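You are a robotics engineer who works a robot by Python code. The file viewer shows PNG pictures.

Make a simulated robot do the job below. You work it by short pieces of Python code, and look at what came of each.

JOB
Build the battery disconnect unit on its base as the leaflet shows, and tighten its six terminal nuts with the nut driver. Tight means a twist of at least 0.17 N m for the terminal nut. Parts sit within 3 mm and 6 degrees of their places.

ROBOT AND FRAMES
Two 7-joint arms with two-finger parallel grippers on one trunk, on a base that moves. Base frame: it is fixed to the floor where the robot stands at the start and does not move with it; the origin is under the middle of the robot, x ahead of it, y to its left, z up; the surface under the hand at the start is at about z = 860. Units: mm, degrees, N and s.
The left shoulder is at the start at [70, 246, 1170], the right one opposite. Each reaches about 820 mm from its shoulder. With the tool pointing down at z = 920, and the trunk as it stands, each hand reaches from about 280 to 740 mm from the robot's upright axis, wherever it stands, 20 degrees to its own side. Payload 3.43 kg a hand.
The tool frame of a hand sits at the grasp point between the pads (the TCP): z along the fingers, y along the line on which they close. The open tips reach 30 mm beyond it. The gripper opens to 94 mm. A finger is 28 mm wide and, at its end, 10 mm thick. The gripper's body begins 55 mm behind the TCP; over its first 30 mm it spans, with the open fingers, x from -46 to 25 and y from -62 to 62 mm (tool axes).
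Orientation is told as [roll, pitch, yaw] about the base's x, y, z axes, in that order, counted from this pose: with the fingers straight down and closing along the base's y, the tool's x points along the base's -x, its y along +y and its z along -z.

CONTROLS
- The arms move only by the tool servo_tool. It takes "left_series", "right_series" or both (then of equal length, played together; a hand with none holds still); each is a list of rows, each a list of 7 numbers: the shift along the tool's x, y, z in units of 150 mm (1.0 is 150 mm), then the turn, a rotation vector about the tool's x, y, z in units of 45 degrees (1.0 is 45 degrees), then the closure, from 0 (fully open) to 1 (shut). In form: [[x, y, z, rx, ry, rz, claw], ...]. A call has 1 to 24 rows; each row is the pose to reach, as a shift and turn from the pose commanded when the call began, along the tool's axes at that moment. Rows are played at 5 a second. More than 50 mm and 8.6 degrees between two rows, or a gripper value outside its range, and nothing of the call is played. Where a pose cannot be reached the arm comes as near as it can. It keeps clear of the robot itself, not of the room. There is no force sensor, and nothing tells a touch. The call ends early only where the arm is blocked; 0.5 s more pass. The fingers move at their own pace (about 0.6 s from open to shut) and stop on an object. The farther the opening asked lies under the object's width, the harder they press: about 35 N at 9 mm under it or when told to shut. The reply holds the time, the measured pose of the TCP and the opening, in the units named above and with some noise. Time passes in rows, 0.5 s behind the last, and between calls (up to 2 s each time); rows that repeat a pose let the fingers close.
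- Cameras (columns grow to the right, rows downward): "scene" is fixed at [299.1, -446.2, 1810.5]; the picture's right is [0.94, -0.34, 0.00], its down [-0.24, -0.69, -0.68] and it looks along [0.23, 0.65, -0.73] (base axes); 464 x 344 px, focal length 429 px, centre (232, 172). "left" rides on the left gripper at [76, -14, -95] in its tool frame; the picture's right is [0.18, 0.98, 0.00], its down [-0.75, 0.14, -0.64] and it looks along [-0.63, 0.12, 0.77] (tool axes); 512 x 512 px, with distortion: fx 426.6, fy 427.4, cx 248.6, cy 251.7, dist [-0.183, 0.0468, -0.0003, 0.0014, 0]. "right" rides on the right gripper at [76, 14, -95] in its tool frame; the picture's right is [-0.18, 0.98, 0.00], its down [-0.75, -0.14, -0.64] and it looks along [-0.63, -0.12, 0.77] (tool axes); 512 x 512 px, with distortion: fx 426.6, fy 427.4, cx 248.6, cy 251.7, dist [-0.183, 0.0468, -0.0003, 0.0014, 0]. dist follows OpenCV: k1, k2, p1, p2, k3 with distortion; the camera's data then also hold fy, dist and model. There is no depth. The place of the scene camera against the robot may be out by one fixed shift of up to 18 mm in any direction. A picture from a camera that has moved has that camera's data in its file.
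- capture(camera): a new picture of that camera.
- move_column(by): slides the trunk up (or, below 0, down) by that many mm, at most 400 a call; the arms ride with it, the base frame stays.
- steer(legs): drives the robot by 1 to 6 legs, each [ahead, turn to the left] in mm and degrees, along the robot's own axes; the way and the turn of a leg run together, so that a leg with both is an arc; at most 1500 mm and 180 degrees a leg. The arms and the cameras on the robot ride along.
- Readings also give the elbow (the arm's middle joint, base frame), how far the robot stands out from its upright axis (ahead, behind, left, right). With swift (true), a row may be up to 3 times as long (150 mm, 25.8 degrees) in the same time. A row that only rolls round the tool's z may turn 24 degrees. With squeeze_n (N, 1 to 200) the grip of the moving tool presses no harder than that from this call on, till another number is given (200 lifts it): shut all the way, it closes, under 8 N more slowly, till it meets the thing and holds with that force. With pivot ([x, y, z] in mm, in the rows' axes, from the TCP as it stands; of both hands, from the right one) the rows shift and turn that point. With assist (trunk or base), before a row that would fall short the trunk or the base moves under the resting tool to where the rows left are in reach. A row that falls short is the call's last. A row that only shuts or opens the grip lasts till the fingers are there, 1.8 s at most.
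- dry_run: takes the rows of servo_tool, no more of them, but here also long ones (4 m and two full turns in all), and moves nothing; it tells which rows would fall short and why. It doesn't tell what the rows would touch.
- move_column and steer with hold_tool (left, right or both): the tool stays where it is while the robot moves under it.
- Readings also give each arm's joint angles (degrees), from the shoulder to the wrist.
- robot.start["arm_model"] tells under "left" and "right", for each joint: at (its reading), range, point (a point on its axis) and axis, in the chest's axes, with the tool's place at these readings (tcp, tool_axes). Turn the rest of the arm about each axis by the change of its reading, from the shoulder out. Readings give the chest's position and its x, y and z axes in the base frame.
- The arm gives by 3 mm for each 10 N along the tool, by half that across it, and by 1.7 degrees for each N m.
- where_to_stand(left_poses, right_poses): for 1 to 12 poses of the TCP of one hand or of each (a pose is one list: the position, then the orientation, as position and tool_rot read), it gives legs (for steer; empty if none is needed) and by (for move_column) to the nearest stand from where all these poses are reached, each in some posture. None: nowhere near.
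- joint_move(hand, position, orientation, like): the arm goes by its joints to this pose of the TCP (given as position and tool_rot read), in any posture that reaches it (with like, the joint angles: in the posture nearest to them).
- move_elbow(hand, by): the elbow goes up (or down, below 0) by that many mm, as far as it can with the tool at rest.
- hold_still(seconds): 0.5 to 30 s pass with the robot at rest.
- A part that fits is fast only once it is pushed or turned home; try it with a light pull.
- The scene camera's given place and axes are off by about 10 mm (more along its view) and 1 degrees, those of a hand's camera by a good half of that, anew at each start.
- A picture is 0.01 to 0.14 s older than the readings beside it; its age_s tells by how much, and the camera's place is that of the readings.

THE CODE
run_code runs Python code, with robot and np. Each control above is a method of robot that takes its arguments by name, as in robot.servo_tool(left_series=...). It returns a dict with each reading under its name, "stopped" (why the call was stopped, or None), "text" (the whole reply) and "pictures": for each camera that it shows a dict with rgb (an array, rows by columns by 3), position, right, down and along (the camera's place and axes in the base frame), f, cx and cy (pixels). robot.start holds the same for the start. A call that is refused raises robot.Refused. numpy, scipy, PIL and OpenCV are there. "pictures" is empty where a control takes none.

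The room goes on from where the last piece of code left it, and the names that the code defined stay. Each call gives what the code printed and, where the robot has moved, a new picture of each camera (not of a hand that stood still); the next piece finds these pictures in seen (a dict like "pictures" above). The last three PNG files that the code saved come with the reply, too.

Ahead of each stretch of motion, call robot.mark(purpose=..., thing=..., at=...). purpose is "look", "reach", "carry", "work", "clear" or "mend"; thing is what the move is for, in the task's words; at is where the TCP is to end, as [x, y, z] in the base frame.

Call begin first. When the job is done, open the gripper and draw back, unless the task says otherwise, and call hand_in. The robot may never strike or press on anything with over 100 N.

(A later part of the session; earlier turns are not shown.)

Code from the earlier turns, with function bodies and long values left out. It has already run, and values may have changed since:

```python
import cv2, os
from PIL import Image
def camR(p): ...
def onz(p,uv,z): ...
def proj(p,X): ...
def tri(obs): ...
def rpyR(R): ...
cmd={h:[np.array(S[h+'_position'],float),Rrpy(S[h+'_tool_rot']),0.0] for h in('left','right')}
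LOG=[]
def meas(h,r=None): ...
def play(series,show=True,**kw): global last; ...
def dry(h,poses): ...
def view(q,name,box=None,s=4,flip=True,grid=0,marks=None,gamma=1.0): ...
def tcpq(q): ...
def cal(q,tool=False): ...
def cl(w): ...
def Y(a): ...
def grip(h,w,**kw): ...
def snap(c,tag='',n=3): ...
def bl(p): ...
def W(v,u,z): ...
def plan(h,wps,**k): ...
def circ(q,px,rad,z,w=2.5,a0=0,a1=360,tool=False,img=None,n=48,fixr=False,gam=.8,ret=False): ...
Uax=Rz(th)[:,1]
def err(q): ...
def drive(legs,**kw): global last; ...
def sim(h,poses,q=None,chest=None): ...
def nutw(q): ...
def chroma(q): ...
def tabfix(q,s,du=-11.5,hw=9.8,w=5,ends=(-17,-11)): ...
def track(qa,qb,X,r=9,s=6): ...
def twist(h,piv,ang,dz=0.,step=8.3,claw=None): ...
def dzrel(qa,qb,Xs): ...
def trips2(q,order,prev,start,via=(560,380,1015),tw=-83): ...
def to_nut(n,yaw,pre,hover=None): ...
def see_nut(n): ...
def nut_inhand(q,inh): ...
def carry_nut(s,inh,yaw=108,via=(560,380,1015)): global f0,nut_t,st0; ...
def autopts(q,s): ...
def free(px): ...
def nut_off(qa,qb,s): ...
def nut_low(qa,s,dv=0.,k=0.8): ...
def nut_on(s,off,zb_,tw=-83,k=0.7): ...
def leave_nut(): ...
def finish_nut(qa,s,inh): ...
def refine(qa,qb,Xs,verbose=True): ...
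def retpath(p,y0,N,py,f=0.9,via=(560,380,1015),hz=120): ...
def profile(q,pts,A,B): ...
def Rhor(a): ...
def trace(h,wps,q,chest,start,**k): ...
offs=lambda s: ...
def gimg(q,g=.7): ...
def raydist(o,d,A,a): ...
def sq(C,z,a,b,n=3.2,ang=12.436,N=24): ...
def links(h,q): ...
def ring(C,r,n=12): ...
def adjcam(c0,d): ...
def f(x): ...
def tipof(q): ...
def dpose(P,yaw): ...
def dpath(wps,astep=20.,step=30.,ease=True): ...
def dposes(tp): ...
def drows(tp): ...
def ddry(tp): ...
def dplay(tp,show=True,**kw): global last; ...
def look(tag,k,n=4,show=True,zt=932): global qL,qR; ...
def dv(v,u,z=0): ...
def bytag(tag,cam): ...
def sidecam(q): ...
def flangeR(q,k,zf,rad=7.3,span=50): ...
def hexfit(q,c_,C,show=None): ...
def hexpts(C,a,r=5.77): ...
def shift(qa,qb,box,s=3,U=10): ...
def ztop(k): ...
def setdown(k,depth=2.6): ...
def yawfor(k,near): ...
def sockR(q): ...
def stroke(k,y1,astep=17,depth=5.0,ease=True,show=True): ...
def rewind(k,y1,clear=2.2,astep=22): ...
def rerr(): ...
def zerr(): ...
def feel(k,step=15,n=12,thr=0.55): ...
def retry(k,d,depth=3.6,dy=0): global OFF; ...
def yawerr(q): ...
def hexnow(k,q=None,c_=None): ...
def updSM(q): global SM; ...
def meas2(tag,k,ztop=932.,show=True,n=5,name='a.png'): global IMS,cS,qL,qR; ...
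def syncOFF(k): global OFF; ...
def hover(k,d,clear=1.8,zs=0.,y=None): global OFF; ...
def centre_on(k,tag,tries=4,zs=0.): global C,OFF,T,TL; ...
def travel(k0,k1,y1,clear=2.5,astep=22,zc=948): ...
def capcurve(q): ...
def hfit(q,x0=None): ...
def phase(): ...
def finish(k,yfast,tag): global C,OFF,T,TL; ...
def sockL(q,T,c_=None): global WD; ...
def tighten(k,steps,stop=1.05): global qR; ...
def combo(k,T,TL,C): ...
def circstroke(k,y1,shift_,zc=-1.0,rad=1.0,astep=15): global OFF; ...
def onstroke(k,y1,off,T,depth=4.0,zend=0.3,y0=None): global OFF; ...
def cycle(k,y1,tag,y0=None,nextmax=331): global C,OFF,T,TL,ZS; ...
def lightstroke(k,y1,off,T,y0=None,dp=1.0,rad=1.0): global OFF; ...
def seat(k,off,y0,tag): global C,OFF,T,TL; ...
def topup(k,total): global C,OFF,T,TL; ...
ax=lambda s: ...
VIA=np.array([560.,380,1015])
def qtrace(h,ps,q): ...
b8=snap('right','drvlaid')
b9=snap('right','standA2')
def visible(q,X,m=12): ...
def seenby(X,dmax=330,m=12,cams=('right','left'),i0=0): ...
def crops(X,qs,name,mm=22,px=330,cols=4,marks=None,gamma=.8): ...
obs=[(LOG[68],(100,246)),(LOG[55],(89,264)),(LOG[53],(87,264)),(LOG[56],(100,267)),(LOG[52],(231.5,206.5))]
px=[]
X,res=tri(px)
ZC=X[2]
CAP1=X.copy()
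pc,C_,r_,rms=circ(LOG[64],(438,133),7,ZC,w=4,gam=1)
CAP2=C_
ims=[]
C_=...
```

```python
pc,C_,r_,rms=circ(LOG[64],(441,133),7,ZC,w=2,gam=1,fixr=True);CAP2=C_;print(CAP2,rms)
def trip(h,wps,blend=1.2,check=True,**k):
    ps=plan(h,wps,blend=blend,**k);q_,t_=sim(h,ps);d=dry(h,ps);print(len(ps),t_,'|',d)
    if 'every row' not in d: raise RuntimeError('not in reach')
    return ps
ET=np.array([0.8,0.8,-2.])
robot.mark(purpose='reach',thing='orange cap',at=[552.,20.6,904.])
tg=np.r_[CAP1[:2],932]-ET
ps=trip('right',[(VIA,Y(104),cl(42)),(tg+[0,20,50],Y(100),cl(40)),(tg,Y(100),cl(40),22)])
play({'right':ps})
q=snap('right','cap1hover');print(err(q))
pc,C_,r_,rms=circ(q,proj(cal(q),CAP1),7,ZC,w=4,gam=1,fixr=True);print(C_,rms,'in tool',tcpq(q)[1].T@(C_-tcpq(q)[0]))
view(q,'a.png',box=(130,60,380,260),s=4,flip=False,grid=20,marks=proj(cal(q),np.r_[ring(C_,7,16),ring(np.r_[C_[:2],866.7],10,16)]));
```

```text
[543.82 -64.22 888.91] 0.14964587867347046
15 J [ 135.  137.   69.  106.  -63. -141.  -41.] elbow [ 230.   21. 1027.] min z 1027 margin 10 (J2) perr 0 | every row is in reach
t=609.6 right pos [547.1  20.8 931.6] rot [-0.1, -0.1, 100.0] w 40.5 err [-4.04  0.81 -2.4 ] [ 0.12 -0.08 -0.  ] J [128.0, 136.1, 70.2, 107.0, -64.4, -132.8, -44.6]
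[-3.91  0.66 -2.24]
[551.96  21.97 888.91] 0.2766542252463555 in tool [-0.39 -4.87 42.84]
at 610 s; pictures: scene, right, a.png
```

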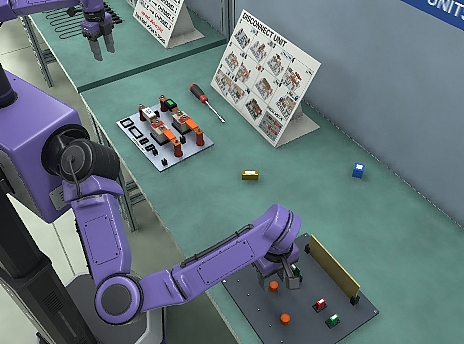

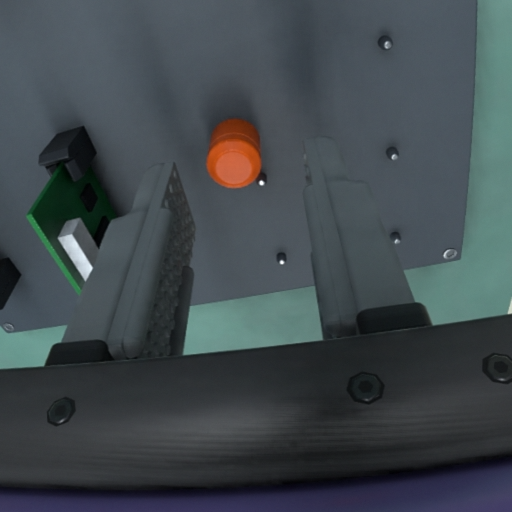

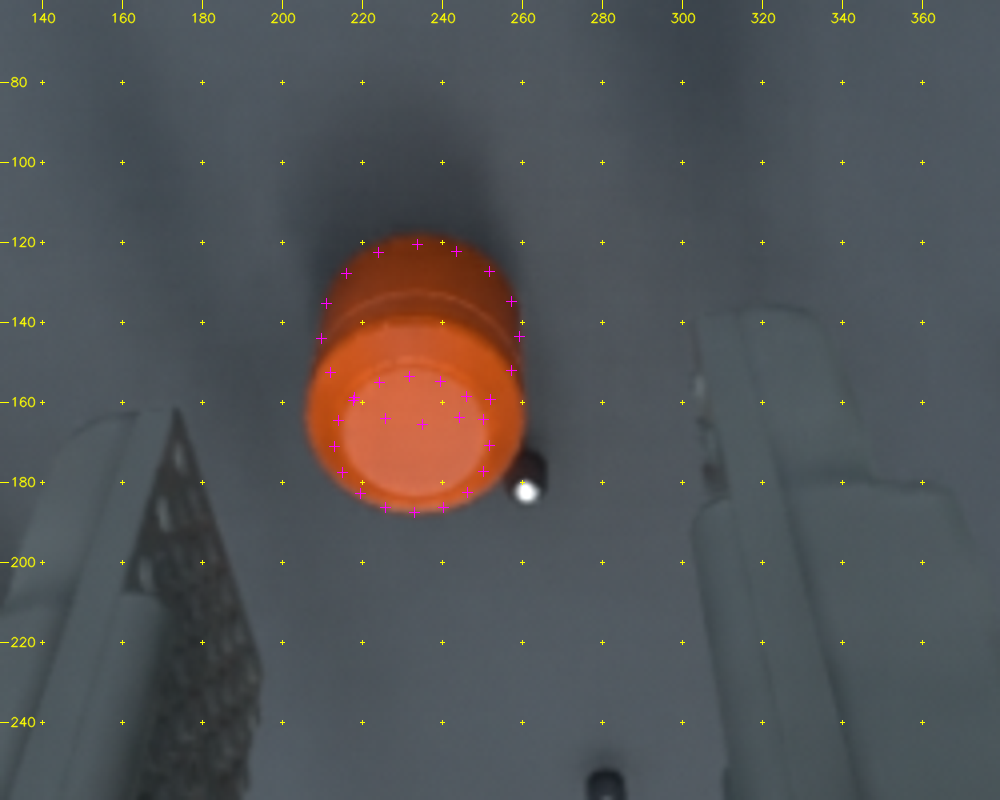

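```python
def capfit(q,C0,tool=False):
    """centre of the cap from the rim of its flat top (r 6.4)"""
    c_=cal(q,tool);pc,C_,r_,rms=circ(q,proj(c_,C0),6.5,C0[2],w=2.0,gam=1,tool=tool,img=q['rgb'][...,2].astype(float));return C_,r_,rms
print(capfit(q,np.r_[551.9,20.8,ZC]))
C_=capfit(q,np.r_[551.9,20.8,ZC])[0];e_=err(q)
tg=np.r_[C_[:2],905.5]-.9*e_
play({'right':plan('right',[(tg+[0,0,17],Y(100),cl(38),10),(tg,Y(100),cl(34),9)],ease=False)})
q=snap('right','cap1open');t_,R_=tcpq(q);C_,r_,rms=capfit(q,C_);print(err(q),C_,r_,rms,'in tool',R_.T@(C_-t_))
if np.abs((R_.T@(C_-t_))[:2]).max()<3:
    grip('right',0);q=snap('right','cap1grip');t_,R_=tcpq(q);C_,r_,rms=capfit(q,C_);print(err(q),C_,r_,rms,'in tool',R_.T@(C_-t_))
view(q,'a.png',box=(130,100,380,300),s=4,flip=False,grid=20,marks=proj(cal(q),np.r_[ring(C_,r_,16),ring(np.r_[C_[:2],866.7],10,16)]));
```

```text
(array([551.7 ,  20.77, 888.91]), np.float64(6.430379706996943), np.float64(0.04025776007919468))
t=610.9 right pos [552.6  20.9 904.9] rot [0.0, -0.1, 99.9] w 34.3 err [-2.62  0.72 -2.62] [ 0.1   0.02 -0.1 ] J [130.8, 137.0, 65.9, 105.0, -70.0, -129.0, -48.3]
[-2.82  0.54 -2.2 ] [551.84  20.97 888.91] 6.416396050549412 0.05139073595456978 in tool [-0.29  0.47 16.41]
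t=611.5 right pos [552.6  20.8 904.8] rot [0.0, -0.1, 99.9] w 19.1 err [-2.62  0.62 -2.72] [ 0.1   0.02 -0.1 ] J [130.8, 137.0, 65.9, 105.0, -70.0, -129.0, -48.3]
[-2.82  0.47 -2.23] [552.34  20.98 888.91] 6.392355914085754 0.07140510997371852 in tool [-0.29 -0.03 16.38]
at 612 s; pictures: scene, right, a.png
```

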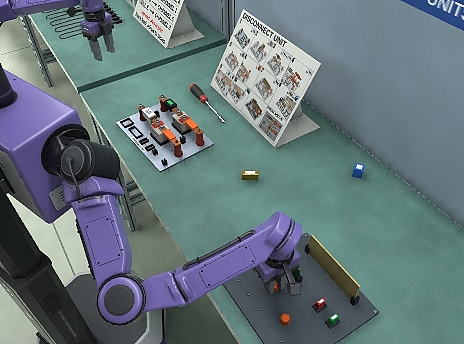

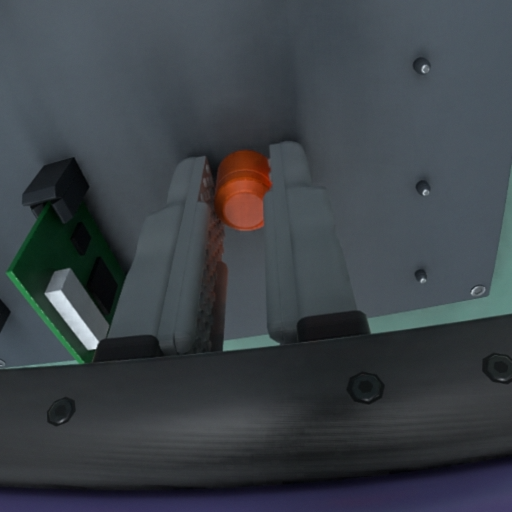

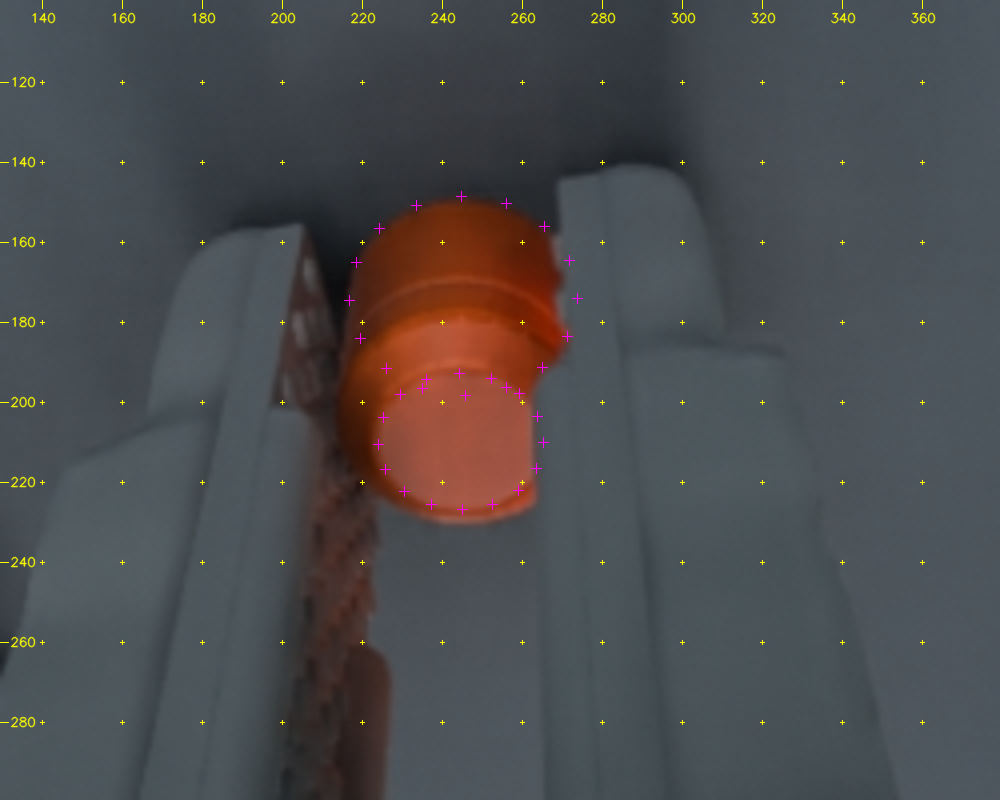

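```python
CT=np.array([-0.3,0.,16.4]);CB=CT+[0,0,22.2];PIN={'rear':(685,392.5),'front':(600.7,392.3)}
EB=dv(1.0,-0.5,-1.)
RB=Y(108);tg=W(*PIN['rear'],930.5+24)-RB@CB-EB
robot.mark(purpose='carry',thing='orange cap',at=[float(x) for x in W(*PIN['rear'],920.5)-RB@CB])
p_=cmd['right'][0]
ps=trip('right',[(p_+[0,0,30],Y(100),None,25),(p_+[0,25,90],Y(100),None),(VIA,Y(104),None),(tg+[0,0,22]-25*Uax,RB,None),(tg,RB,None,20)])
play({'right':ps})
qa=snap('right','cap1above');print(err(qa),bl(err(qa)));print(capfit(qa,CT,tool=True))
Xp=W(*PIN['rear'],930.5)
view(qa,'a.png',box=(190,70,300,230),s=7,flip=False,grid=10,marks=proj(cal(qa),np.r_[[Xp],ring(Xp-[0,0,10],2.5,8)]));
```

```text
18 J [105.  43.  74. 102. -50. -99.  12.] elbow [ 501.  253. 1224.] min z 1043 margin 12 (J2) perr 0 | every row is in reach
t=615.6 right pos [526.8 582.9 992.2] rot [0.5, -0.2, 107.8] w 19.1 err [-2.37 -1.95 -1.9 ] [ 0.04  0.54 -0.2 ] J [106.1, 43.2, 72.6, 102.2, -49.4, -97.9, 12.3]
[-2.31 -1.34 -2.44] [-2.61 -0.56]
(array([-0.29, -0.06, 16.4 ]), np.float64(6.354156842033476), np.float64(0.0459736056572968))
at 616 s; pictures: scene, right, a.png
```

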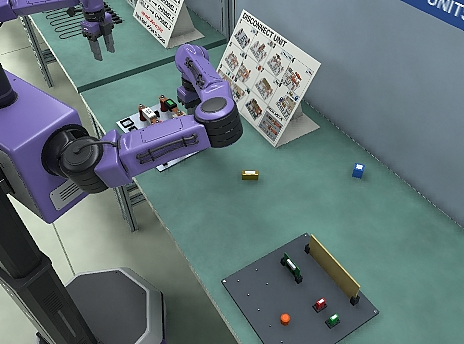

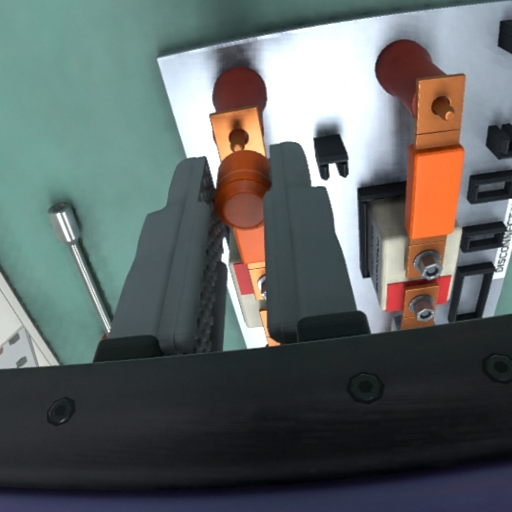

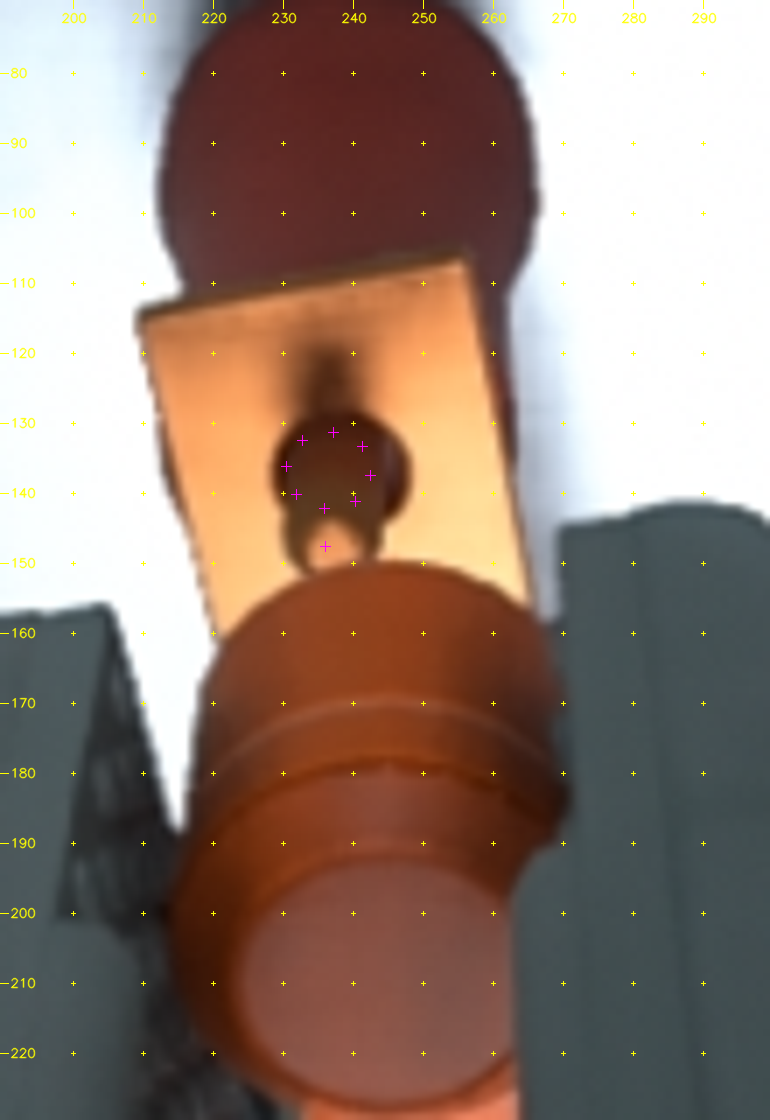

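```python
Xp=onz(cal(qa),(237.0,148.3),930.5);t_,R_=tcpq(qa);d_=Xp-(t_+R_@CB);print(bl(Xp),bl(d_),d_[2])
tg=cmd['right'][0]+np.r_[d_[:2]*.9,d_[2]+3.5]
play({'right':plan('right',[(tg+[0,0,9],RB,None,8),(tg,RB,None,5)],ease=False)})
qb=snap('right','cap1low')
feat=[onz(cal(qa),p_,z_) for p_,z_ in (((209,114),920.5),((256,107),920.5),((159,58),866),((418,77),920.5),((464,74),920.5),((443,106),920.5),((330,145),880))]
dd=refine(qa,qb,feat);t_,R_=tcpq(qb);d_=Xp-(t_+dd+R_@CB);print('pin minus cap',bl(d_),d_[2],err(qb))
view(qb,'a.png',box=(190,90,300,230),s=7,flip=False,grid=10,marks=proj(cal(qb),np.array(feat[:2])-dd));
```

```text
[684.67 392.91] [3.59 0.35] -22.565122684471362
t=616.9 right pos [531.8 586.6 974.6] rot [0.4, -0.2, 107.8] w 19.1 err [-0.35  0.46 -0.43] [ 0.07  0.44 -0.2 ] J [104.3, 42.4, 71.8, 101.0, -51.9, -95.5, 11.0]
  tracked 5 of 6 shift [0.24 0.2 ] -0.3 res [0.4 0.3 0.3 3.5 0.7]
pin minus cap [-0.87 -1.71] -4.806556915786018 [-1.89  0.4  -0.83]
at 617 s; pictures: scene, right, a.png
```

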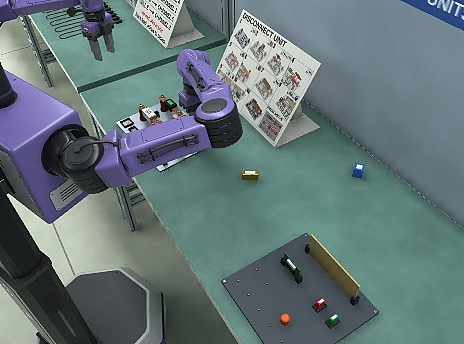

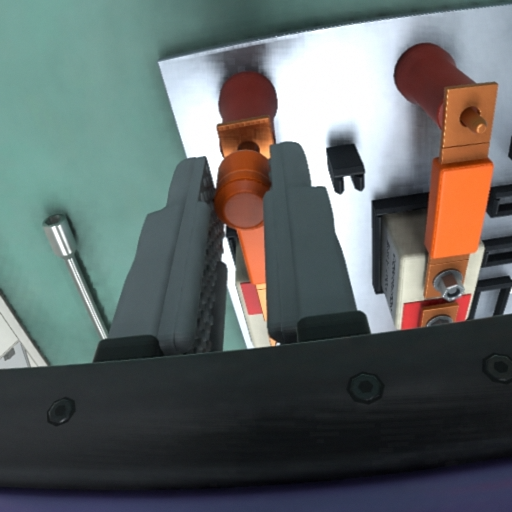

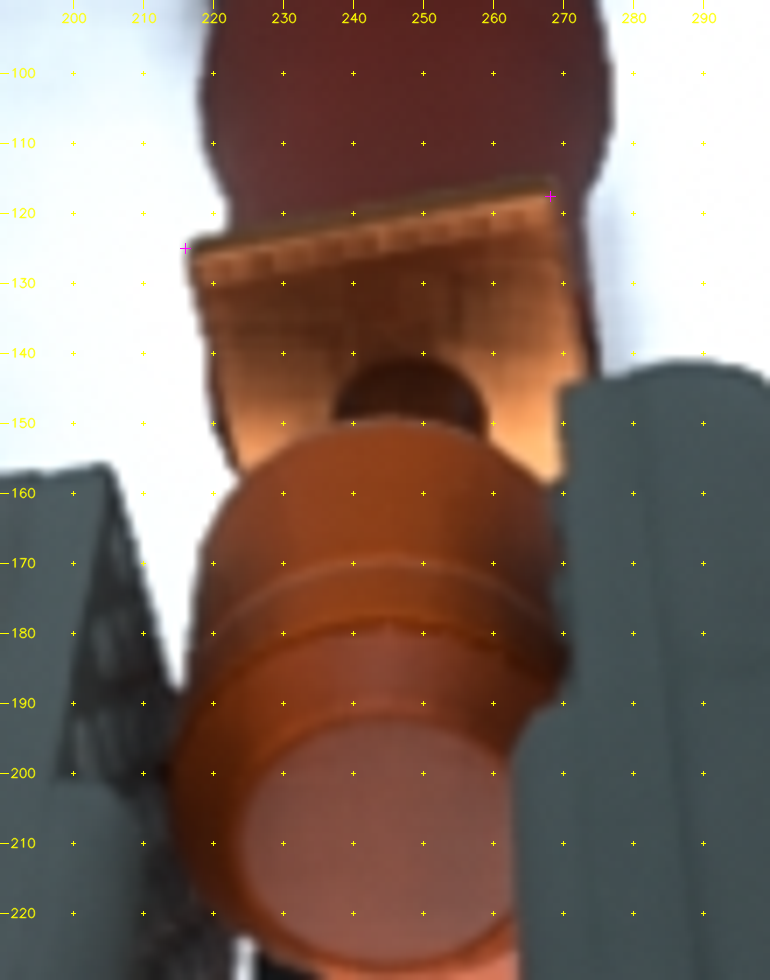

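```python
import inspect
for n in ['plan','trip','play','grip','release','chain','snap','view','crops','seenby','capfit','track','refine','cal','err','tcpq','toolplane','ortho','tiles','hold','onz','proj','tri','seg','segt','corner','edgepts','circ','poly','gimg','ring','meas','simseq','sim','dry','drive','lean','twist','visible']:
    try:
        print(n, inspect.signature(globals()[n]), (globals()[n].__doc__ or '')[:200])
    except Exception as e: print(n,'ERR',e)
print(cmd['right'][0], rpyR(cmd['right'][1]), cmd['right'][2])
print(meas('right'))
print(len(LOG), [ (q['tag'],q.get('cam')) for q in LOG[-12:]])
print(qb.keys())
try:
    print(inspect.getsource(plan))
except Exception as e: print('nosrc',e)
```

```text
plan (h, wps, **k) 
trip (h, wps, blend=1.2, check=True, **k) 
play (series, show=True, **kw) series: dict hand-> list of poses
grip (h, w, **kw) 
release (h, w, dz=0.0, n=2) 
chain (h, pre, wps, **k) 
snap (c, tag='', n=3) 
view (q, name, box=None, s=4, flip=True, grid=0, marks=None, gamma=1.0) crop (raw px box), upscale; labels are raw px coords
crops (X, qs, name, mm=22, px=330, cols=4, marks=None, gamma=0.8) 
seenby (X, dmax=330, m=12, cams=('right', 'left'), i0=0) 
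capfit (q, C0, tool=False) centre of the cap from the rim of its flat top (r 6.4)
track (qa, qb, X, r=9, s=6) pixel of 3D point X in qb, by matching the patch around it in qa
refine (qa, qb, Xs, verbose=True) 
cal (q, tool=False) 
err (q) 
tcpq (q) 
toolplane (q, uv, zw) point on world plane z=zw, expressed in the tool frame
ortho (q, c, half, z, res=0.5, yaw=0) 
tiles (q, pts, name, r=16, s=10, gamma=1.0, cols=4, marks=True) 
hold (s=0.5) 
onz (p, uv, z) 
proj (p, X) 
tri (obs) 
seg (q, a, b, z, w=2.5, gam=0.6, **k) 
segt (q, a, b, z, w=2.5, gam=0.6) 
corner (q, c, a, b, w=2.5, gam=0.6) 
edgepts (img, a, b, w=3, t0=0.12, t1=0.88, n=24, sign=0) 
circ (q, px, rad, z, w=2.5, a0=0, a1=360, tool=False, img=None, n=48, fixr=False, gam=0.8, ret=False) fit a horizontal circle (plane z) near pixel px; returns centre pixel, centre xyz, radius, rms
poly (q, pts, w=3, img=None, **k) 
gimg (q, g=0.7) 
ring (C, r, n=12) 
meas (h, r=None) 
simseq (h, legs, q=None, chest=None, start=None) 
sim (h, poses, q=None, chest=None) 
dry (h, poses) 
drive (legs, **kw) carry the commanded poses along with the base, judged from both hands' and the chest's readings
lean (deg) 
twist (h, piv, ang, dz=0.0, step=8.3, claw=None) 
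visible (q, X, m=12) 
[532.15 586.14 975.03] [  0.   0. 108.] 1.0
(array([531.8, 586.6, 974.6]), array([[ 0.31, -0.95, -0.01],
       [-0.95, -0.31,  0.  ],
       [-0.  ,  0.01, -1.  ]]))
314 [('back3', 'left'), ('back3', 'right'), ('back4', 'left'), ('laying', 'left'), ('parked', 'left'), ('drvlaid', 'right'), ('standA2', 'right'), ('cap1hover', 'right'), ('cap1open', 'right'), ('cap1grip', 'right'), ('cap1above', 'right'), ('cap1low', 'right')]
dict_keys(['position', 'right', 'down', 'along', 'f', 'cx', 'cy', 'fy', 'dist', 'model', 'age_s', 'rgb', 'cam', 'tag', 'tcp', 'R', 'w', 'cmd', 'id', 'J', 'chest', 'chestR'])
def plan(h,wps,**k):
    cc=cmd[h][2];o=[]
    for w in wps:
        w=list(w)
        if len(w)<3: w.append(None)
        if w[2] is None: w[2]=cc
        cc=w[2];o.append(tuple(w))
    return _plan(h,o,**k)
at 617 s; pictures: none, as the robot has not moved
```

```python
view(qb,'a.png',s=2,flip=False,marks=[proj(cal(qb),Xp)])
print(Xp, bl(Xp), feat)
```

```text
[529.74 585.25 930.5 ] [684.67 392.91] [array([542.27, 576.32, 920.5 ]), array([523.91, 571.15, 920.5 ]), array([572.03, 571.3 , 866.  ]), array([462.81, 549.3 , 920.5 ]), array([444.37, 544.51, 920.5 ]), array([448.15, 558.93, 920.5 ]), array([479.72, 601.95, 880.  ])]
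at 617 s; pictures: a.png
```

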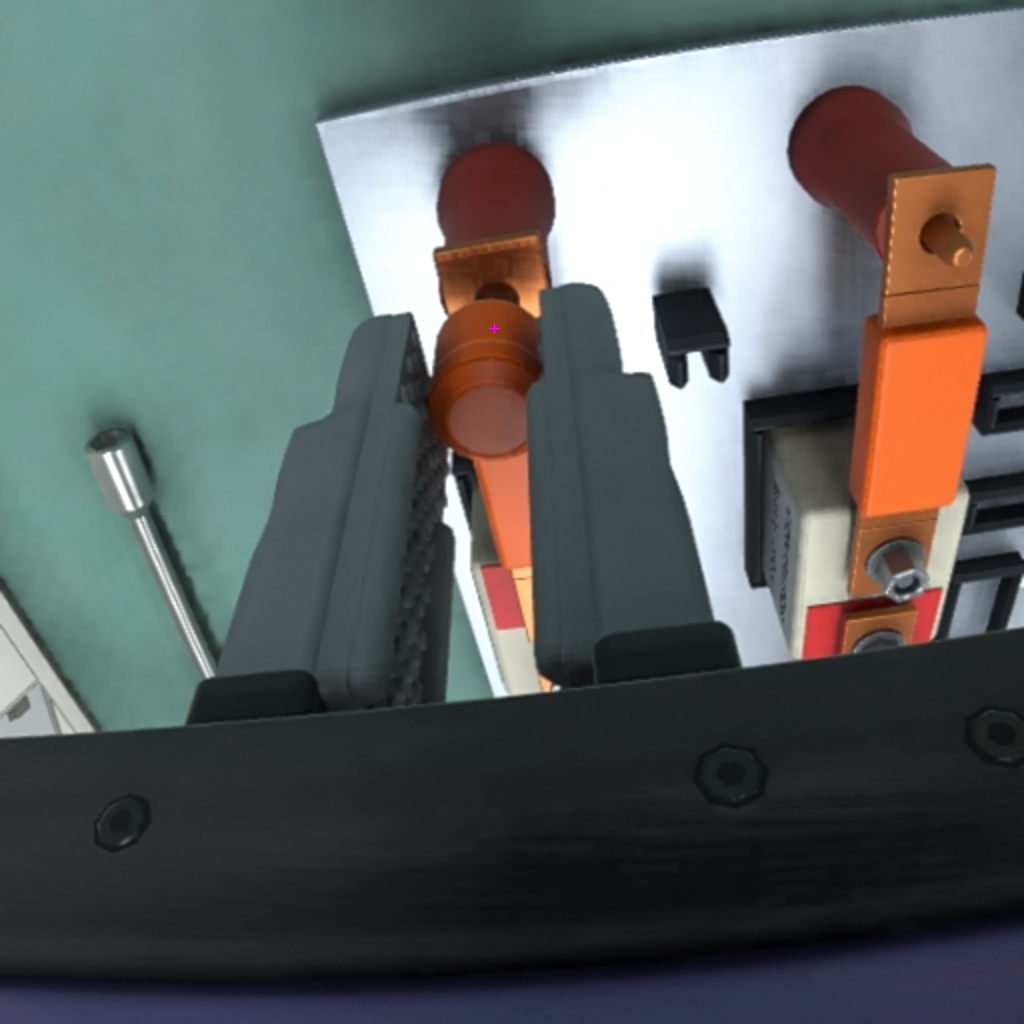

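```python
def gap(qa,q,feat,Xp,CB,verbose=True):
    d=refine(qa,q,feat,verbose=verbose);t,R=tcpq(q);b=t+d+R@CB
    e=Xp-b;print('target minus part',bl(e),'height of part above target',round(-e[2],2),'err',bl(t+d-q['cmd'][0]),round((t+d-q['cmd'][0])[2],2));return e
e=gap(qa,qb,feat,Xp,CB)
```

```text
tracked 5 of 6 shift [0.24 0.2 ] -0.3 res [0.4 0.3 0.3 3.5 0.7]
target minus part [-0.87 -1.71] height of part above target 4.81 err [-1.43  1.17] -1.13
at 617 s; pictures: none, as the robot has not moved
```

```python
robot.mark(purpose='carry',thing='orange cap',at=list(W(684.7,392.9,959)))
p=cmd['right'][0]+np.r_[.85*e[:2],0]
play({'right':[(p+[0,0,-1],RB,1.),(p+[0,0,-3],RB,1.)]})
qc=snap('right','cap1low2');e=gap(qa,qc,feat,Xp,CB)
view(qc,'a.png',(170,90,330,250),s=5,flip=False,marks=[proj(cal(qc),Xp)],gamma=.8)
```

```text
t=617.6 right pos [529.2 586.4 971.5] rot [0.4, -0.2, 107.8] w 19.1 err [-2.7   1.87 -0.53] [ 0.07  0.44 -0.2 ] J [104.2, 42.6, 71.6, 101.4, -52.3, -95.1, 11.1]
  tracked 5 of 6 shift [-0.15 -0.45] 0.04 res [0.4 0.  0.9 3.7 3.2]
target minus part [ 0.64 -1.12] height of part above target 2.27 err [-2.24  2.02] -0.67
at 618 s; pictures: scene, a.png
```

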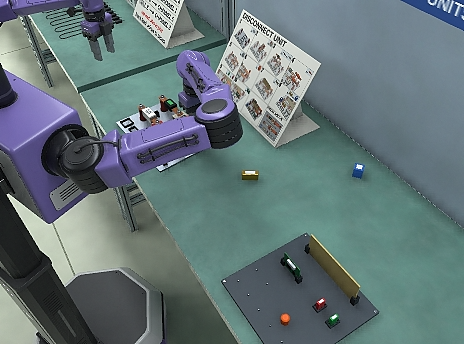

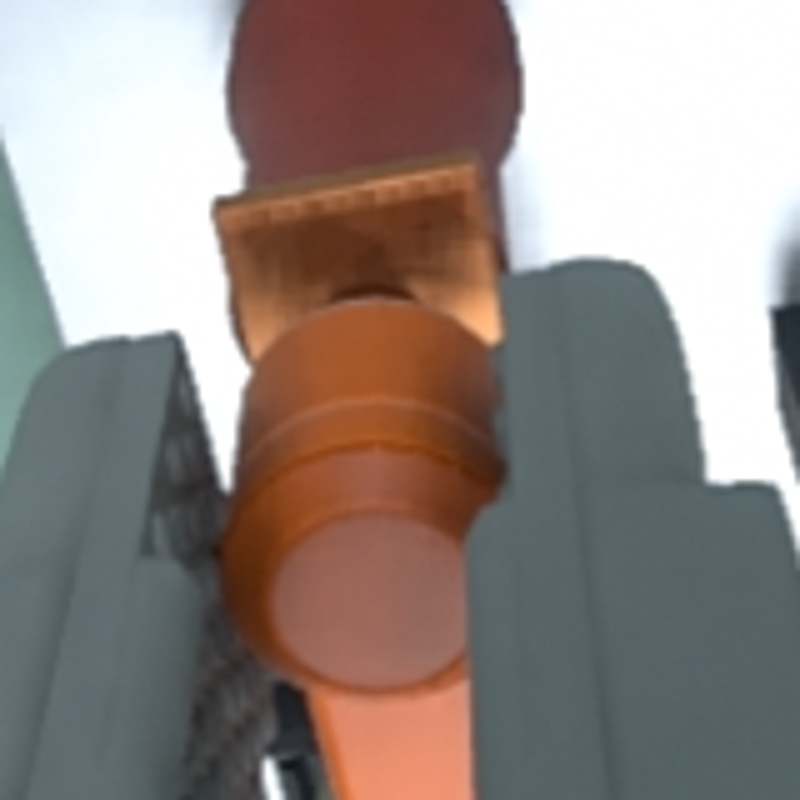

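```python
p=cmd['right'][0]+np.r_[.9*e[:2],0]
play({'right':[(p+[0,0,-z],RB,1.) for z in (1,2.5,4.5,7)]})
qd=snap('right','cap1on');e=gap(qa,qd,feat,Xp,CB)
print(capfit(qd,CT,tool=True),CT)
view(qd,'a.png',(170,90,330,250),s=5,flip=False,marks=[proj(cal(qd),Xp)],gamma=.8)
```

```text
t=618.8 right pos [530.5 584.8 964.4] rot [0.4, -0.2, 107.8] w 19.1 err [-2.25  1.05 -0.63] [ 0.07  0.44 -0.2 ] J [102.1, 43.0, 72.7, 101.3, -53.8, -95.1, 11.1]
  tracked 5 of 6 shift [-0.26 -0.18] 0.01 res [0.2 0.2 0.5 7.  6. ]
target minus part [-0.01  0.29] height of part above target -4.68 err [-2.11  1.61] -0.62
(array([-0.3 , -0.06, 16.4 ]), np.float64(6.347962656725306), np.float64(0.05509627971692854)) [-0.3  0.  16.4]
at 619 s; pictures: scene, right, a.png
```

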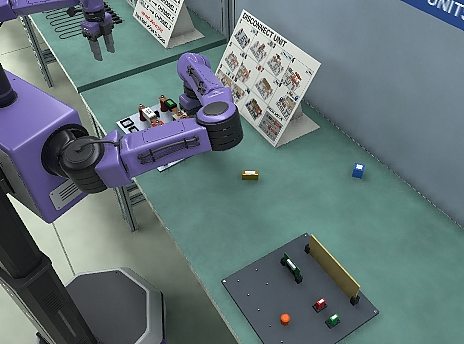

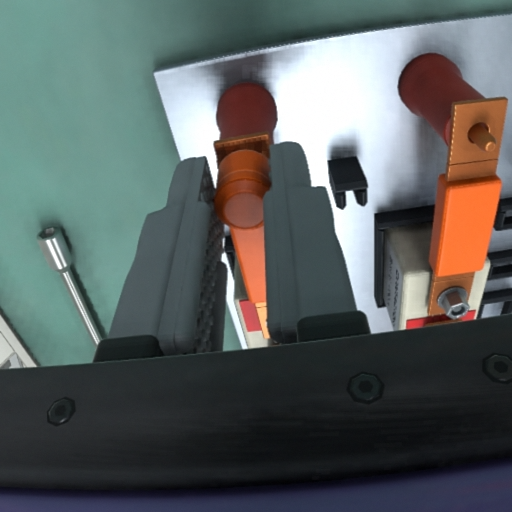

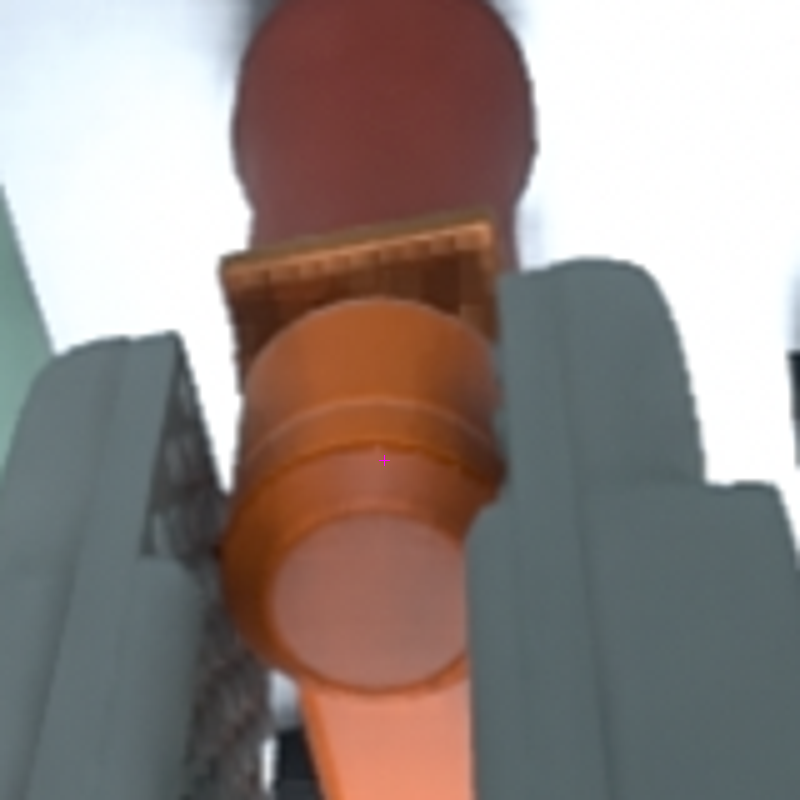

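```python
robot.mark(purpose='work',thing='orange cap',at=list(W(684.7,392.9,959)))
p=cmd['right'][0].copy()
play({'right':[(p+[0,0,-z],RB,1.) for z in (3,6,8.5,10.5,11.5)]})
qe=snap('right','cap1press');e=gap(qa,qe,feat,Xp,CB)
print(capfit(qe,CT,tool=True),CT)
view(qe,'a.png',(170,90,330,250),s=5,flip=False,gamma=.8)
```

```text
t=620.0 right pos [529.7 583.9 958.9] rot [0.2, -0.2, 107.8] w 19.1 err [-3.05  0.15  5.37] [ 0.13  0.25 -0.2 ] J [101.7, 42.8, 72.2, 101.2, -54.9, -94.1, 10.7]
  tracked 4 of 5 shift [ 0.67 -0.04] -0.18 res [0.3 0.3 7.8 3.6]
target minus part [0.27 0.61] height of part above target -9.78 err [-2.6  1.3] 5.78
(array([-0.3 , -0.05, 16.4 ]), np.float64(6.363240770443109), np.float64(0.05827937947720052)) [-0.3  0.  16.4]
at 620 s; pictures: scene, right, a.png
```

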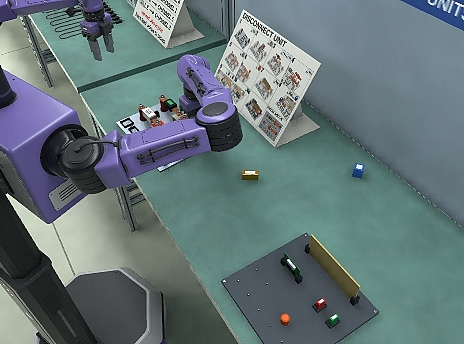

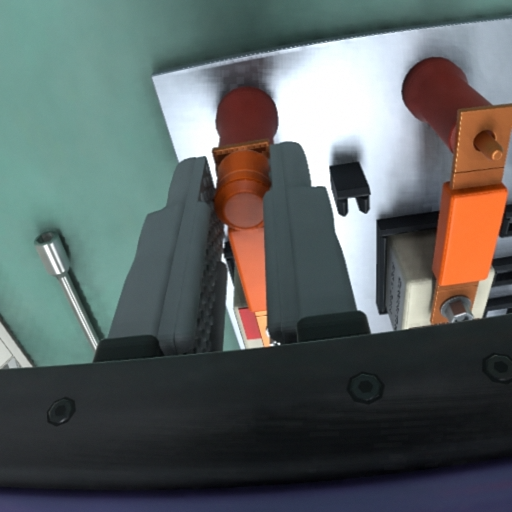

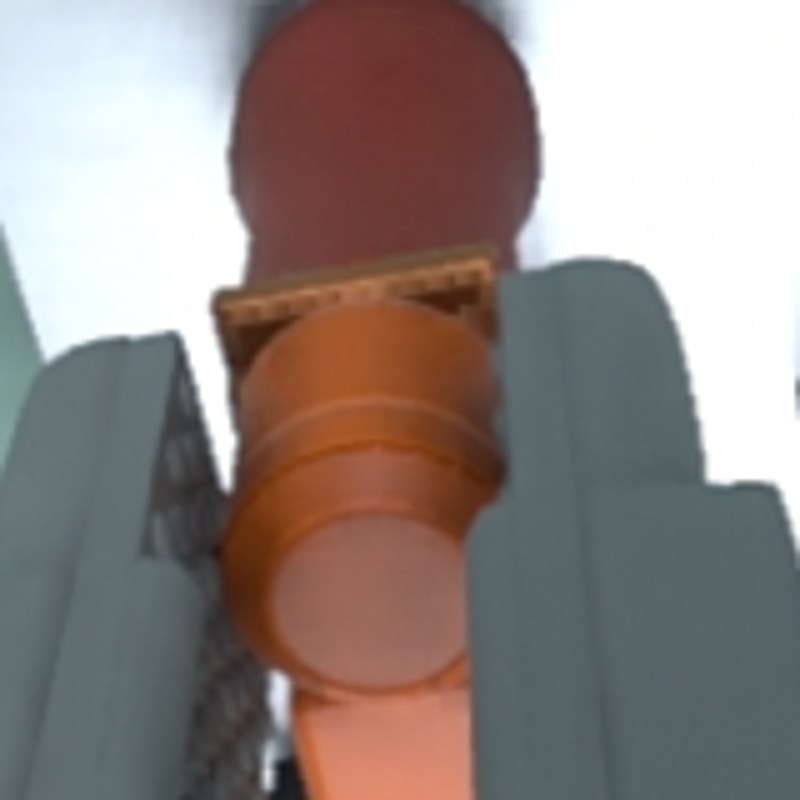

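```python
p=cmd['right'][0].copy()
play({'right':[(p+[0,0,z],RB,1.) for z in (4,7.5,10)]})
qf=snap('right','cap1pull');e=gap(qa,qf,feat,Xp,CB)
print(capfit(qf,CT,tool=True),CT)
view(qf,'a.png',(170,90,330,250),s=5,flip=False,gamma=.8)
```

```text
t=620.9 right pos [529.9 583.9 959. ] rot [0.4, -0.2, 107.7] w 19.1 err [-2.85  0.15 -4.53] [ 0.07  0.44 -0.3 ] J [102.1, 42.9, 71.9, 101.5, -54.5, -94.2, 10.8]
  tracked 4 of 5 shift [0.41 0.61] 0.5 res [0.6 0.5 7.7 6.7]
target minus part [0.28 0.55] height of part above target -10.1 err [-2.43  1.42] -4.53
(array([-0.33, -0.07, 16.4 ]), np.float64(6.365223629305971), np.float64(0.05090170778893022)) [-0.3  0.  16.4]
at 621 s; pictures: scene, a.png
```

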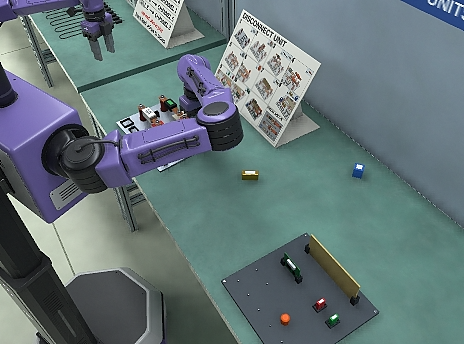

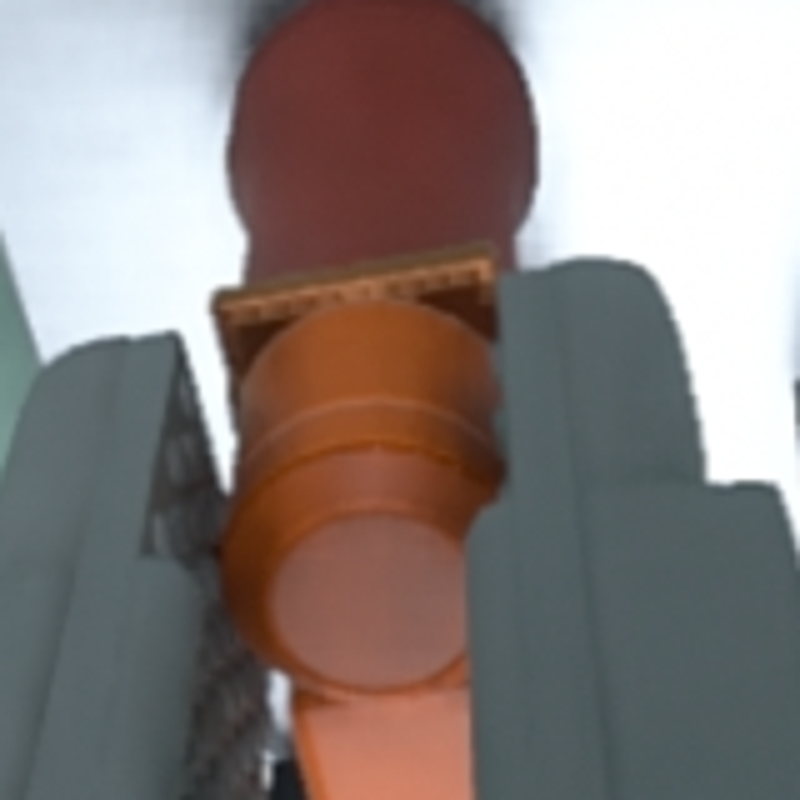

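```python
print(CAP2)
p=cmd['right'][0].copy();pn=p+[0,0,-3.7]
robot.mark(purpose='clear',thing='orange cap',at=list(pn+[0,0,40]))
play({'right':[(pn,RB,1.),(pn,RB,cl(36))]})
RT=Y(100)
hov=np.r_[CAP2[:2]+[3,-.7],934]
ps=trip('right',[(pn+[0,0,42],RB,cl(38),25),(VIA,Y(105),cl(40)),(hov+[0,40,60],RT,cl(40)),(hov,RT,cl(40),25)])
robot.mark(purpose='reach',thing='second orange cap',at=[CAP2[0],CAP2[1],905.5])
play({'right':ps})
q2h=snap('right','cap2hover')
view(q2h,'a.png',s=2,flip=False,marks=[proj(cal(q2h),np.r_[CAP2[:2],888.9])],gamma=.8)
```

```text
[543.82 -64.22 888.91]
t=621.6 right pos [530.4 583.4 958.6] rot [0.3, -0.2, 107.8] w 35.9 err [-2.35 -0.35 -1.23] [ 0.1   0.35 -0.2 ] J [102.1, 42.8, 71.9, 101.3, -54.5, -94.0, 10.7]
21 J [ 137.  136.   75.   92.  -68. -141.  -56.] elbow [ 236.   21. 1029.] min z 1029 margin 11 (J2) perr 0 | every row is in reach
t=626.3 right pos [544.7 -65.3 931.8] rot [0.2, -0.4, 99.9] w 40.1 err [-2.12 -0.38 -2.2 ] [ 0.36  0.27 -0.1 ] J [130.7, 135.4, 75.4, 92.3, -67.7, -134.6, -59.2]
at 626 s; pictures: scene, right, a.png
```

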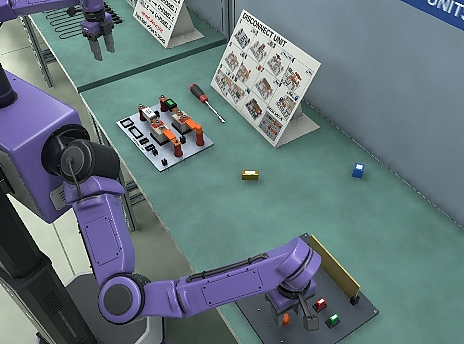

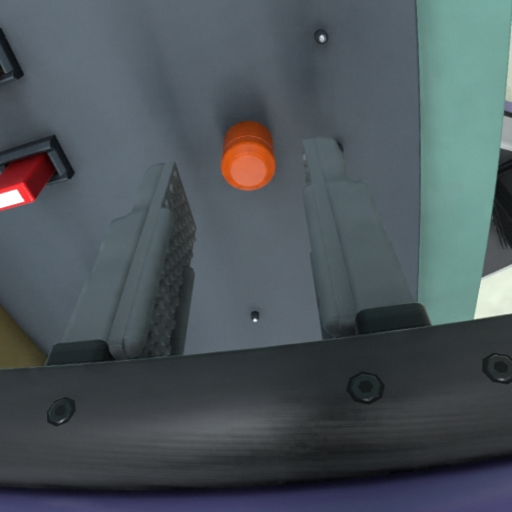

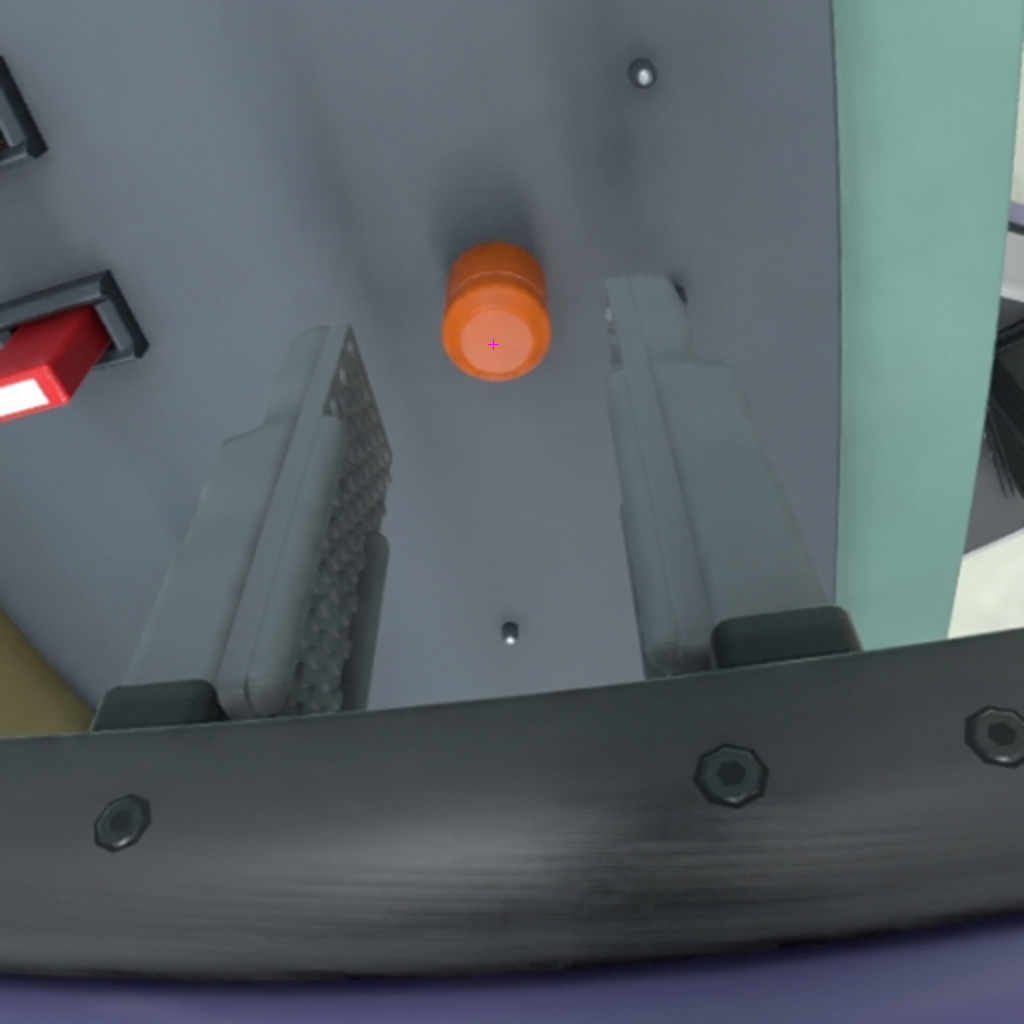

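```python
C2,r_,rms=capfit(q2h,np.r_[CAP2[:2],888.9]);print(C2,r_,rms)
t,R=tcpq(q2h);print('tcp',t,'err',err(q2h),'cap in tool',(C2-t)@R)
tg=np.r_[C2[:2],905.5]-err(q2h)
# keep the cap on the tool's axis
tg[:2]-= (R[:,2]*16.5)[:2]
print(tg)
ps=trip('right',[(np.r_[tg[:2],920],RT,cl(38),14),(tg,RT,cl(34),10)],blend=.5)
play({'right':ps})
q2o=snap('right','cap2open');t,R=tcpq(q2o);C2b,r_,rms=capfit(q2o,C2);print(C2b,r_,rms,'cap in tool',(C2b-t)@R,'tcp',t)
view(q2o,'a.png',(150,100,350,300),s=4,flip=False,gamma=.8)
```

```text
[543.31 -64.63 888.9 ] 6.395594363640437 0.020979275162904543
tcp [544.25 -65.65 931.04] err [-2.57 -0.74 -2.96] cap in tool [-0.9   0.64 42.15]
[545.94 -63.99 908.46]
4 J [ 134.  137.   72.   92.  -73. -131.  -62.] elbow [ 227.   18. 1031.] min z 1031 margin 10 (J2) perr 0 | every row is in reach
t=627.6 right pos [543.3 -63.1 905.2] rot [0.2, -0.4, 100.0] w 34.5 err [-2.64  0.89 -3.26] [0.36 0.27 0.  ] J [132.9, 137.3, 72.2, 92.0, -72.7, -130.8, -62.5]
[543.   -64.52 888.9 ] 6.399862647023077 0.048324024370130836 cap in tool [ 0.9  -0.25 16.84] tcp [542.68 -63.78 905.75]
at 628 s; pictures: scene, right, a.png
```

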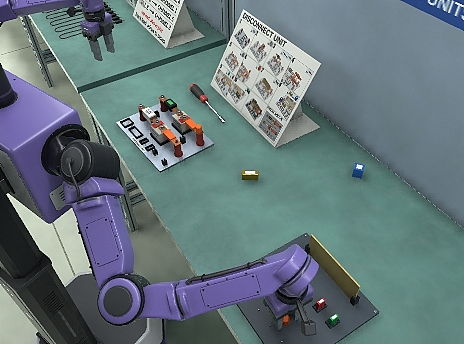

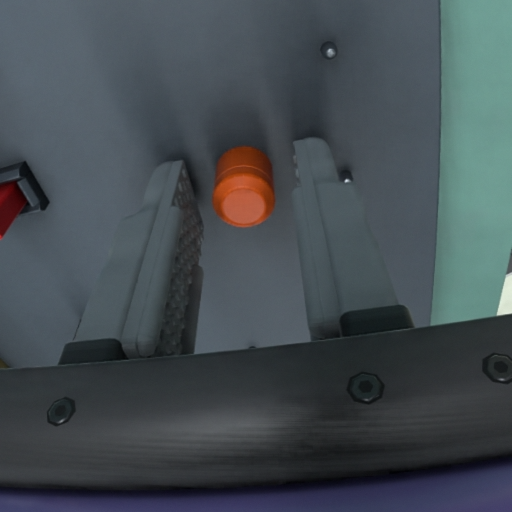

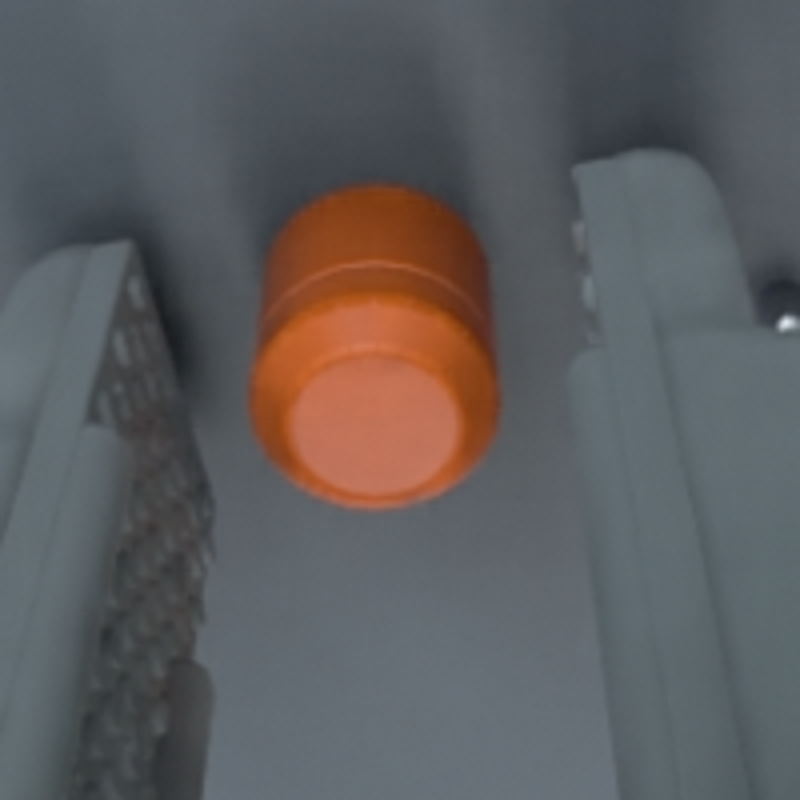

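```python
play({'right':[(cmd['right'][0],RT,1.)]})
q2g=snap('right','cap2grip');t,R=tcpq(q2g)
CT2,r_,rms=capfit(q2g,np.array([.9,0,(t[2]-888.9)]),tool=True);print(CT2,r_,rms)
CB2=CT2+[0,0,22.2]
print('qa tcp',tcpq(qa)[0],bl(tcpq(qa)[0]),err(qa))
Xf0=W(600.7,392.3,930.5)
crops(Xf0,[qa,qb,qc,qe],'a.png',mm=14)
```

```text
t=628.1 right pos [543.4 -63.1 904.9] rot [0.2, -0.4, 100.0] w 18.9 err [-2.54  0.89 -3.56] [0.36 0.27 0.  ] J [133.0, 137.3, 72.2, 91.9, -72.7, -130.7, -62.6]
[ 0.77 -0.05 16.6 ] 6.364289221711754 0.07294061122567719
qa tcp [526.86 583.51 991.66] [681.39 392.14] [-2.31 -1.34 -2.44]
at 628 s; pictures: scene, right, a.png
```

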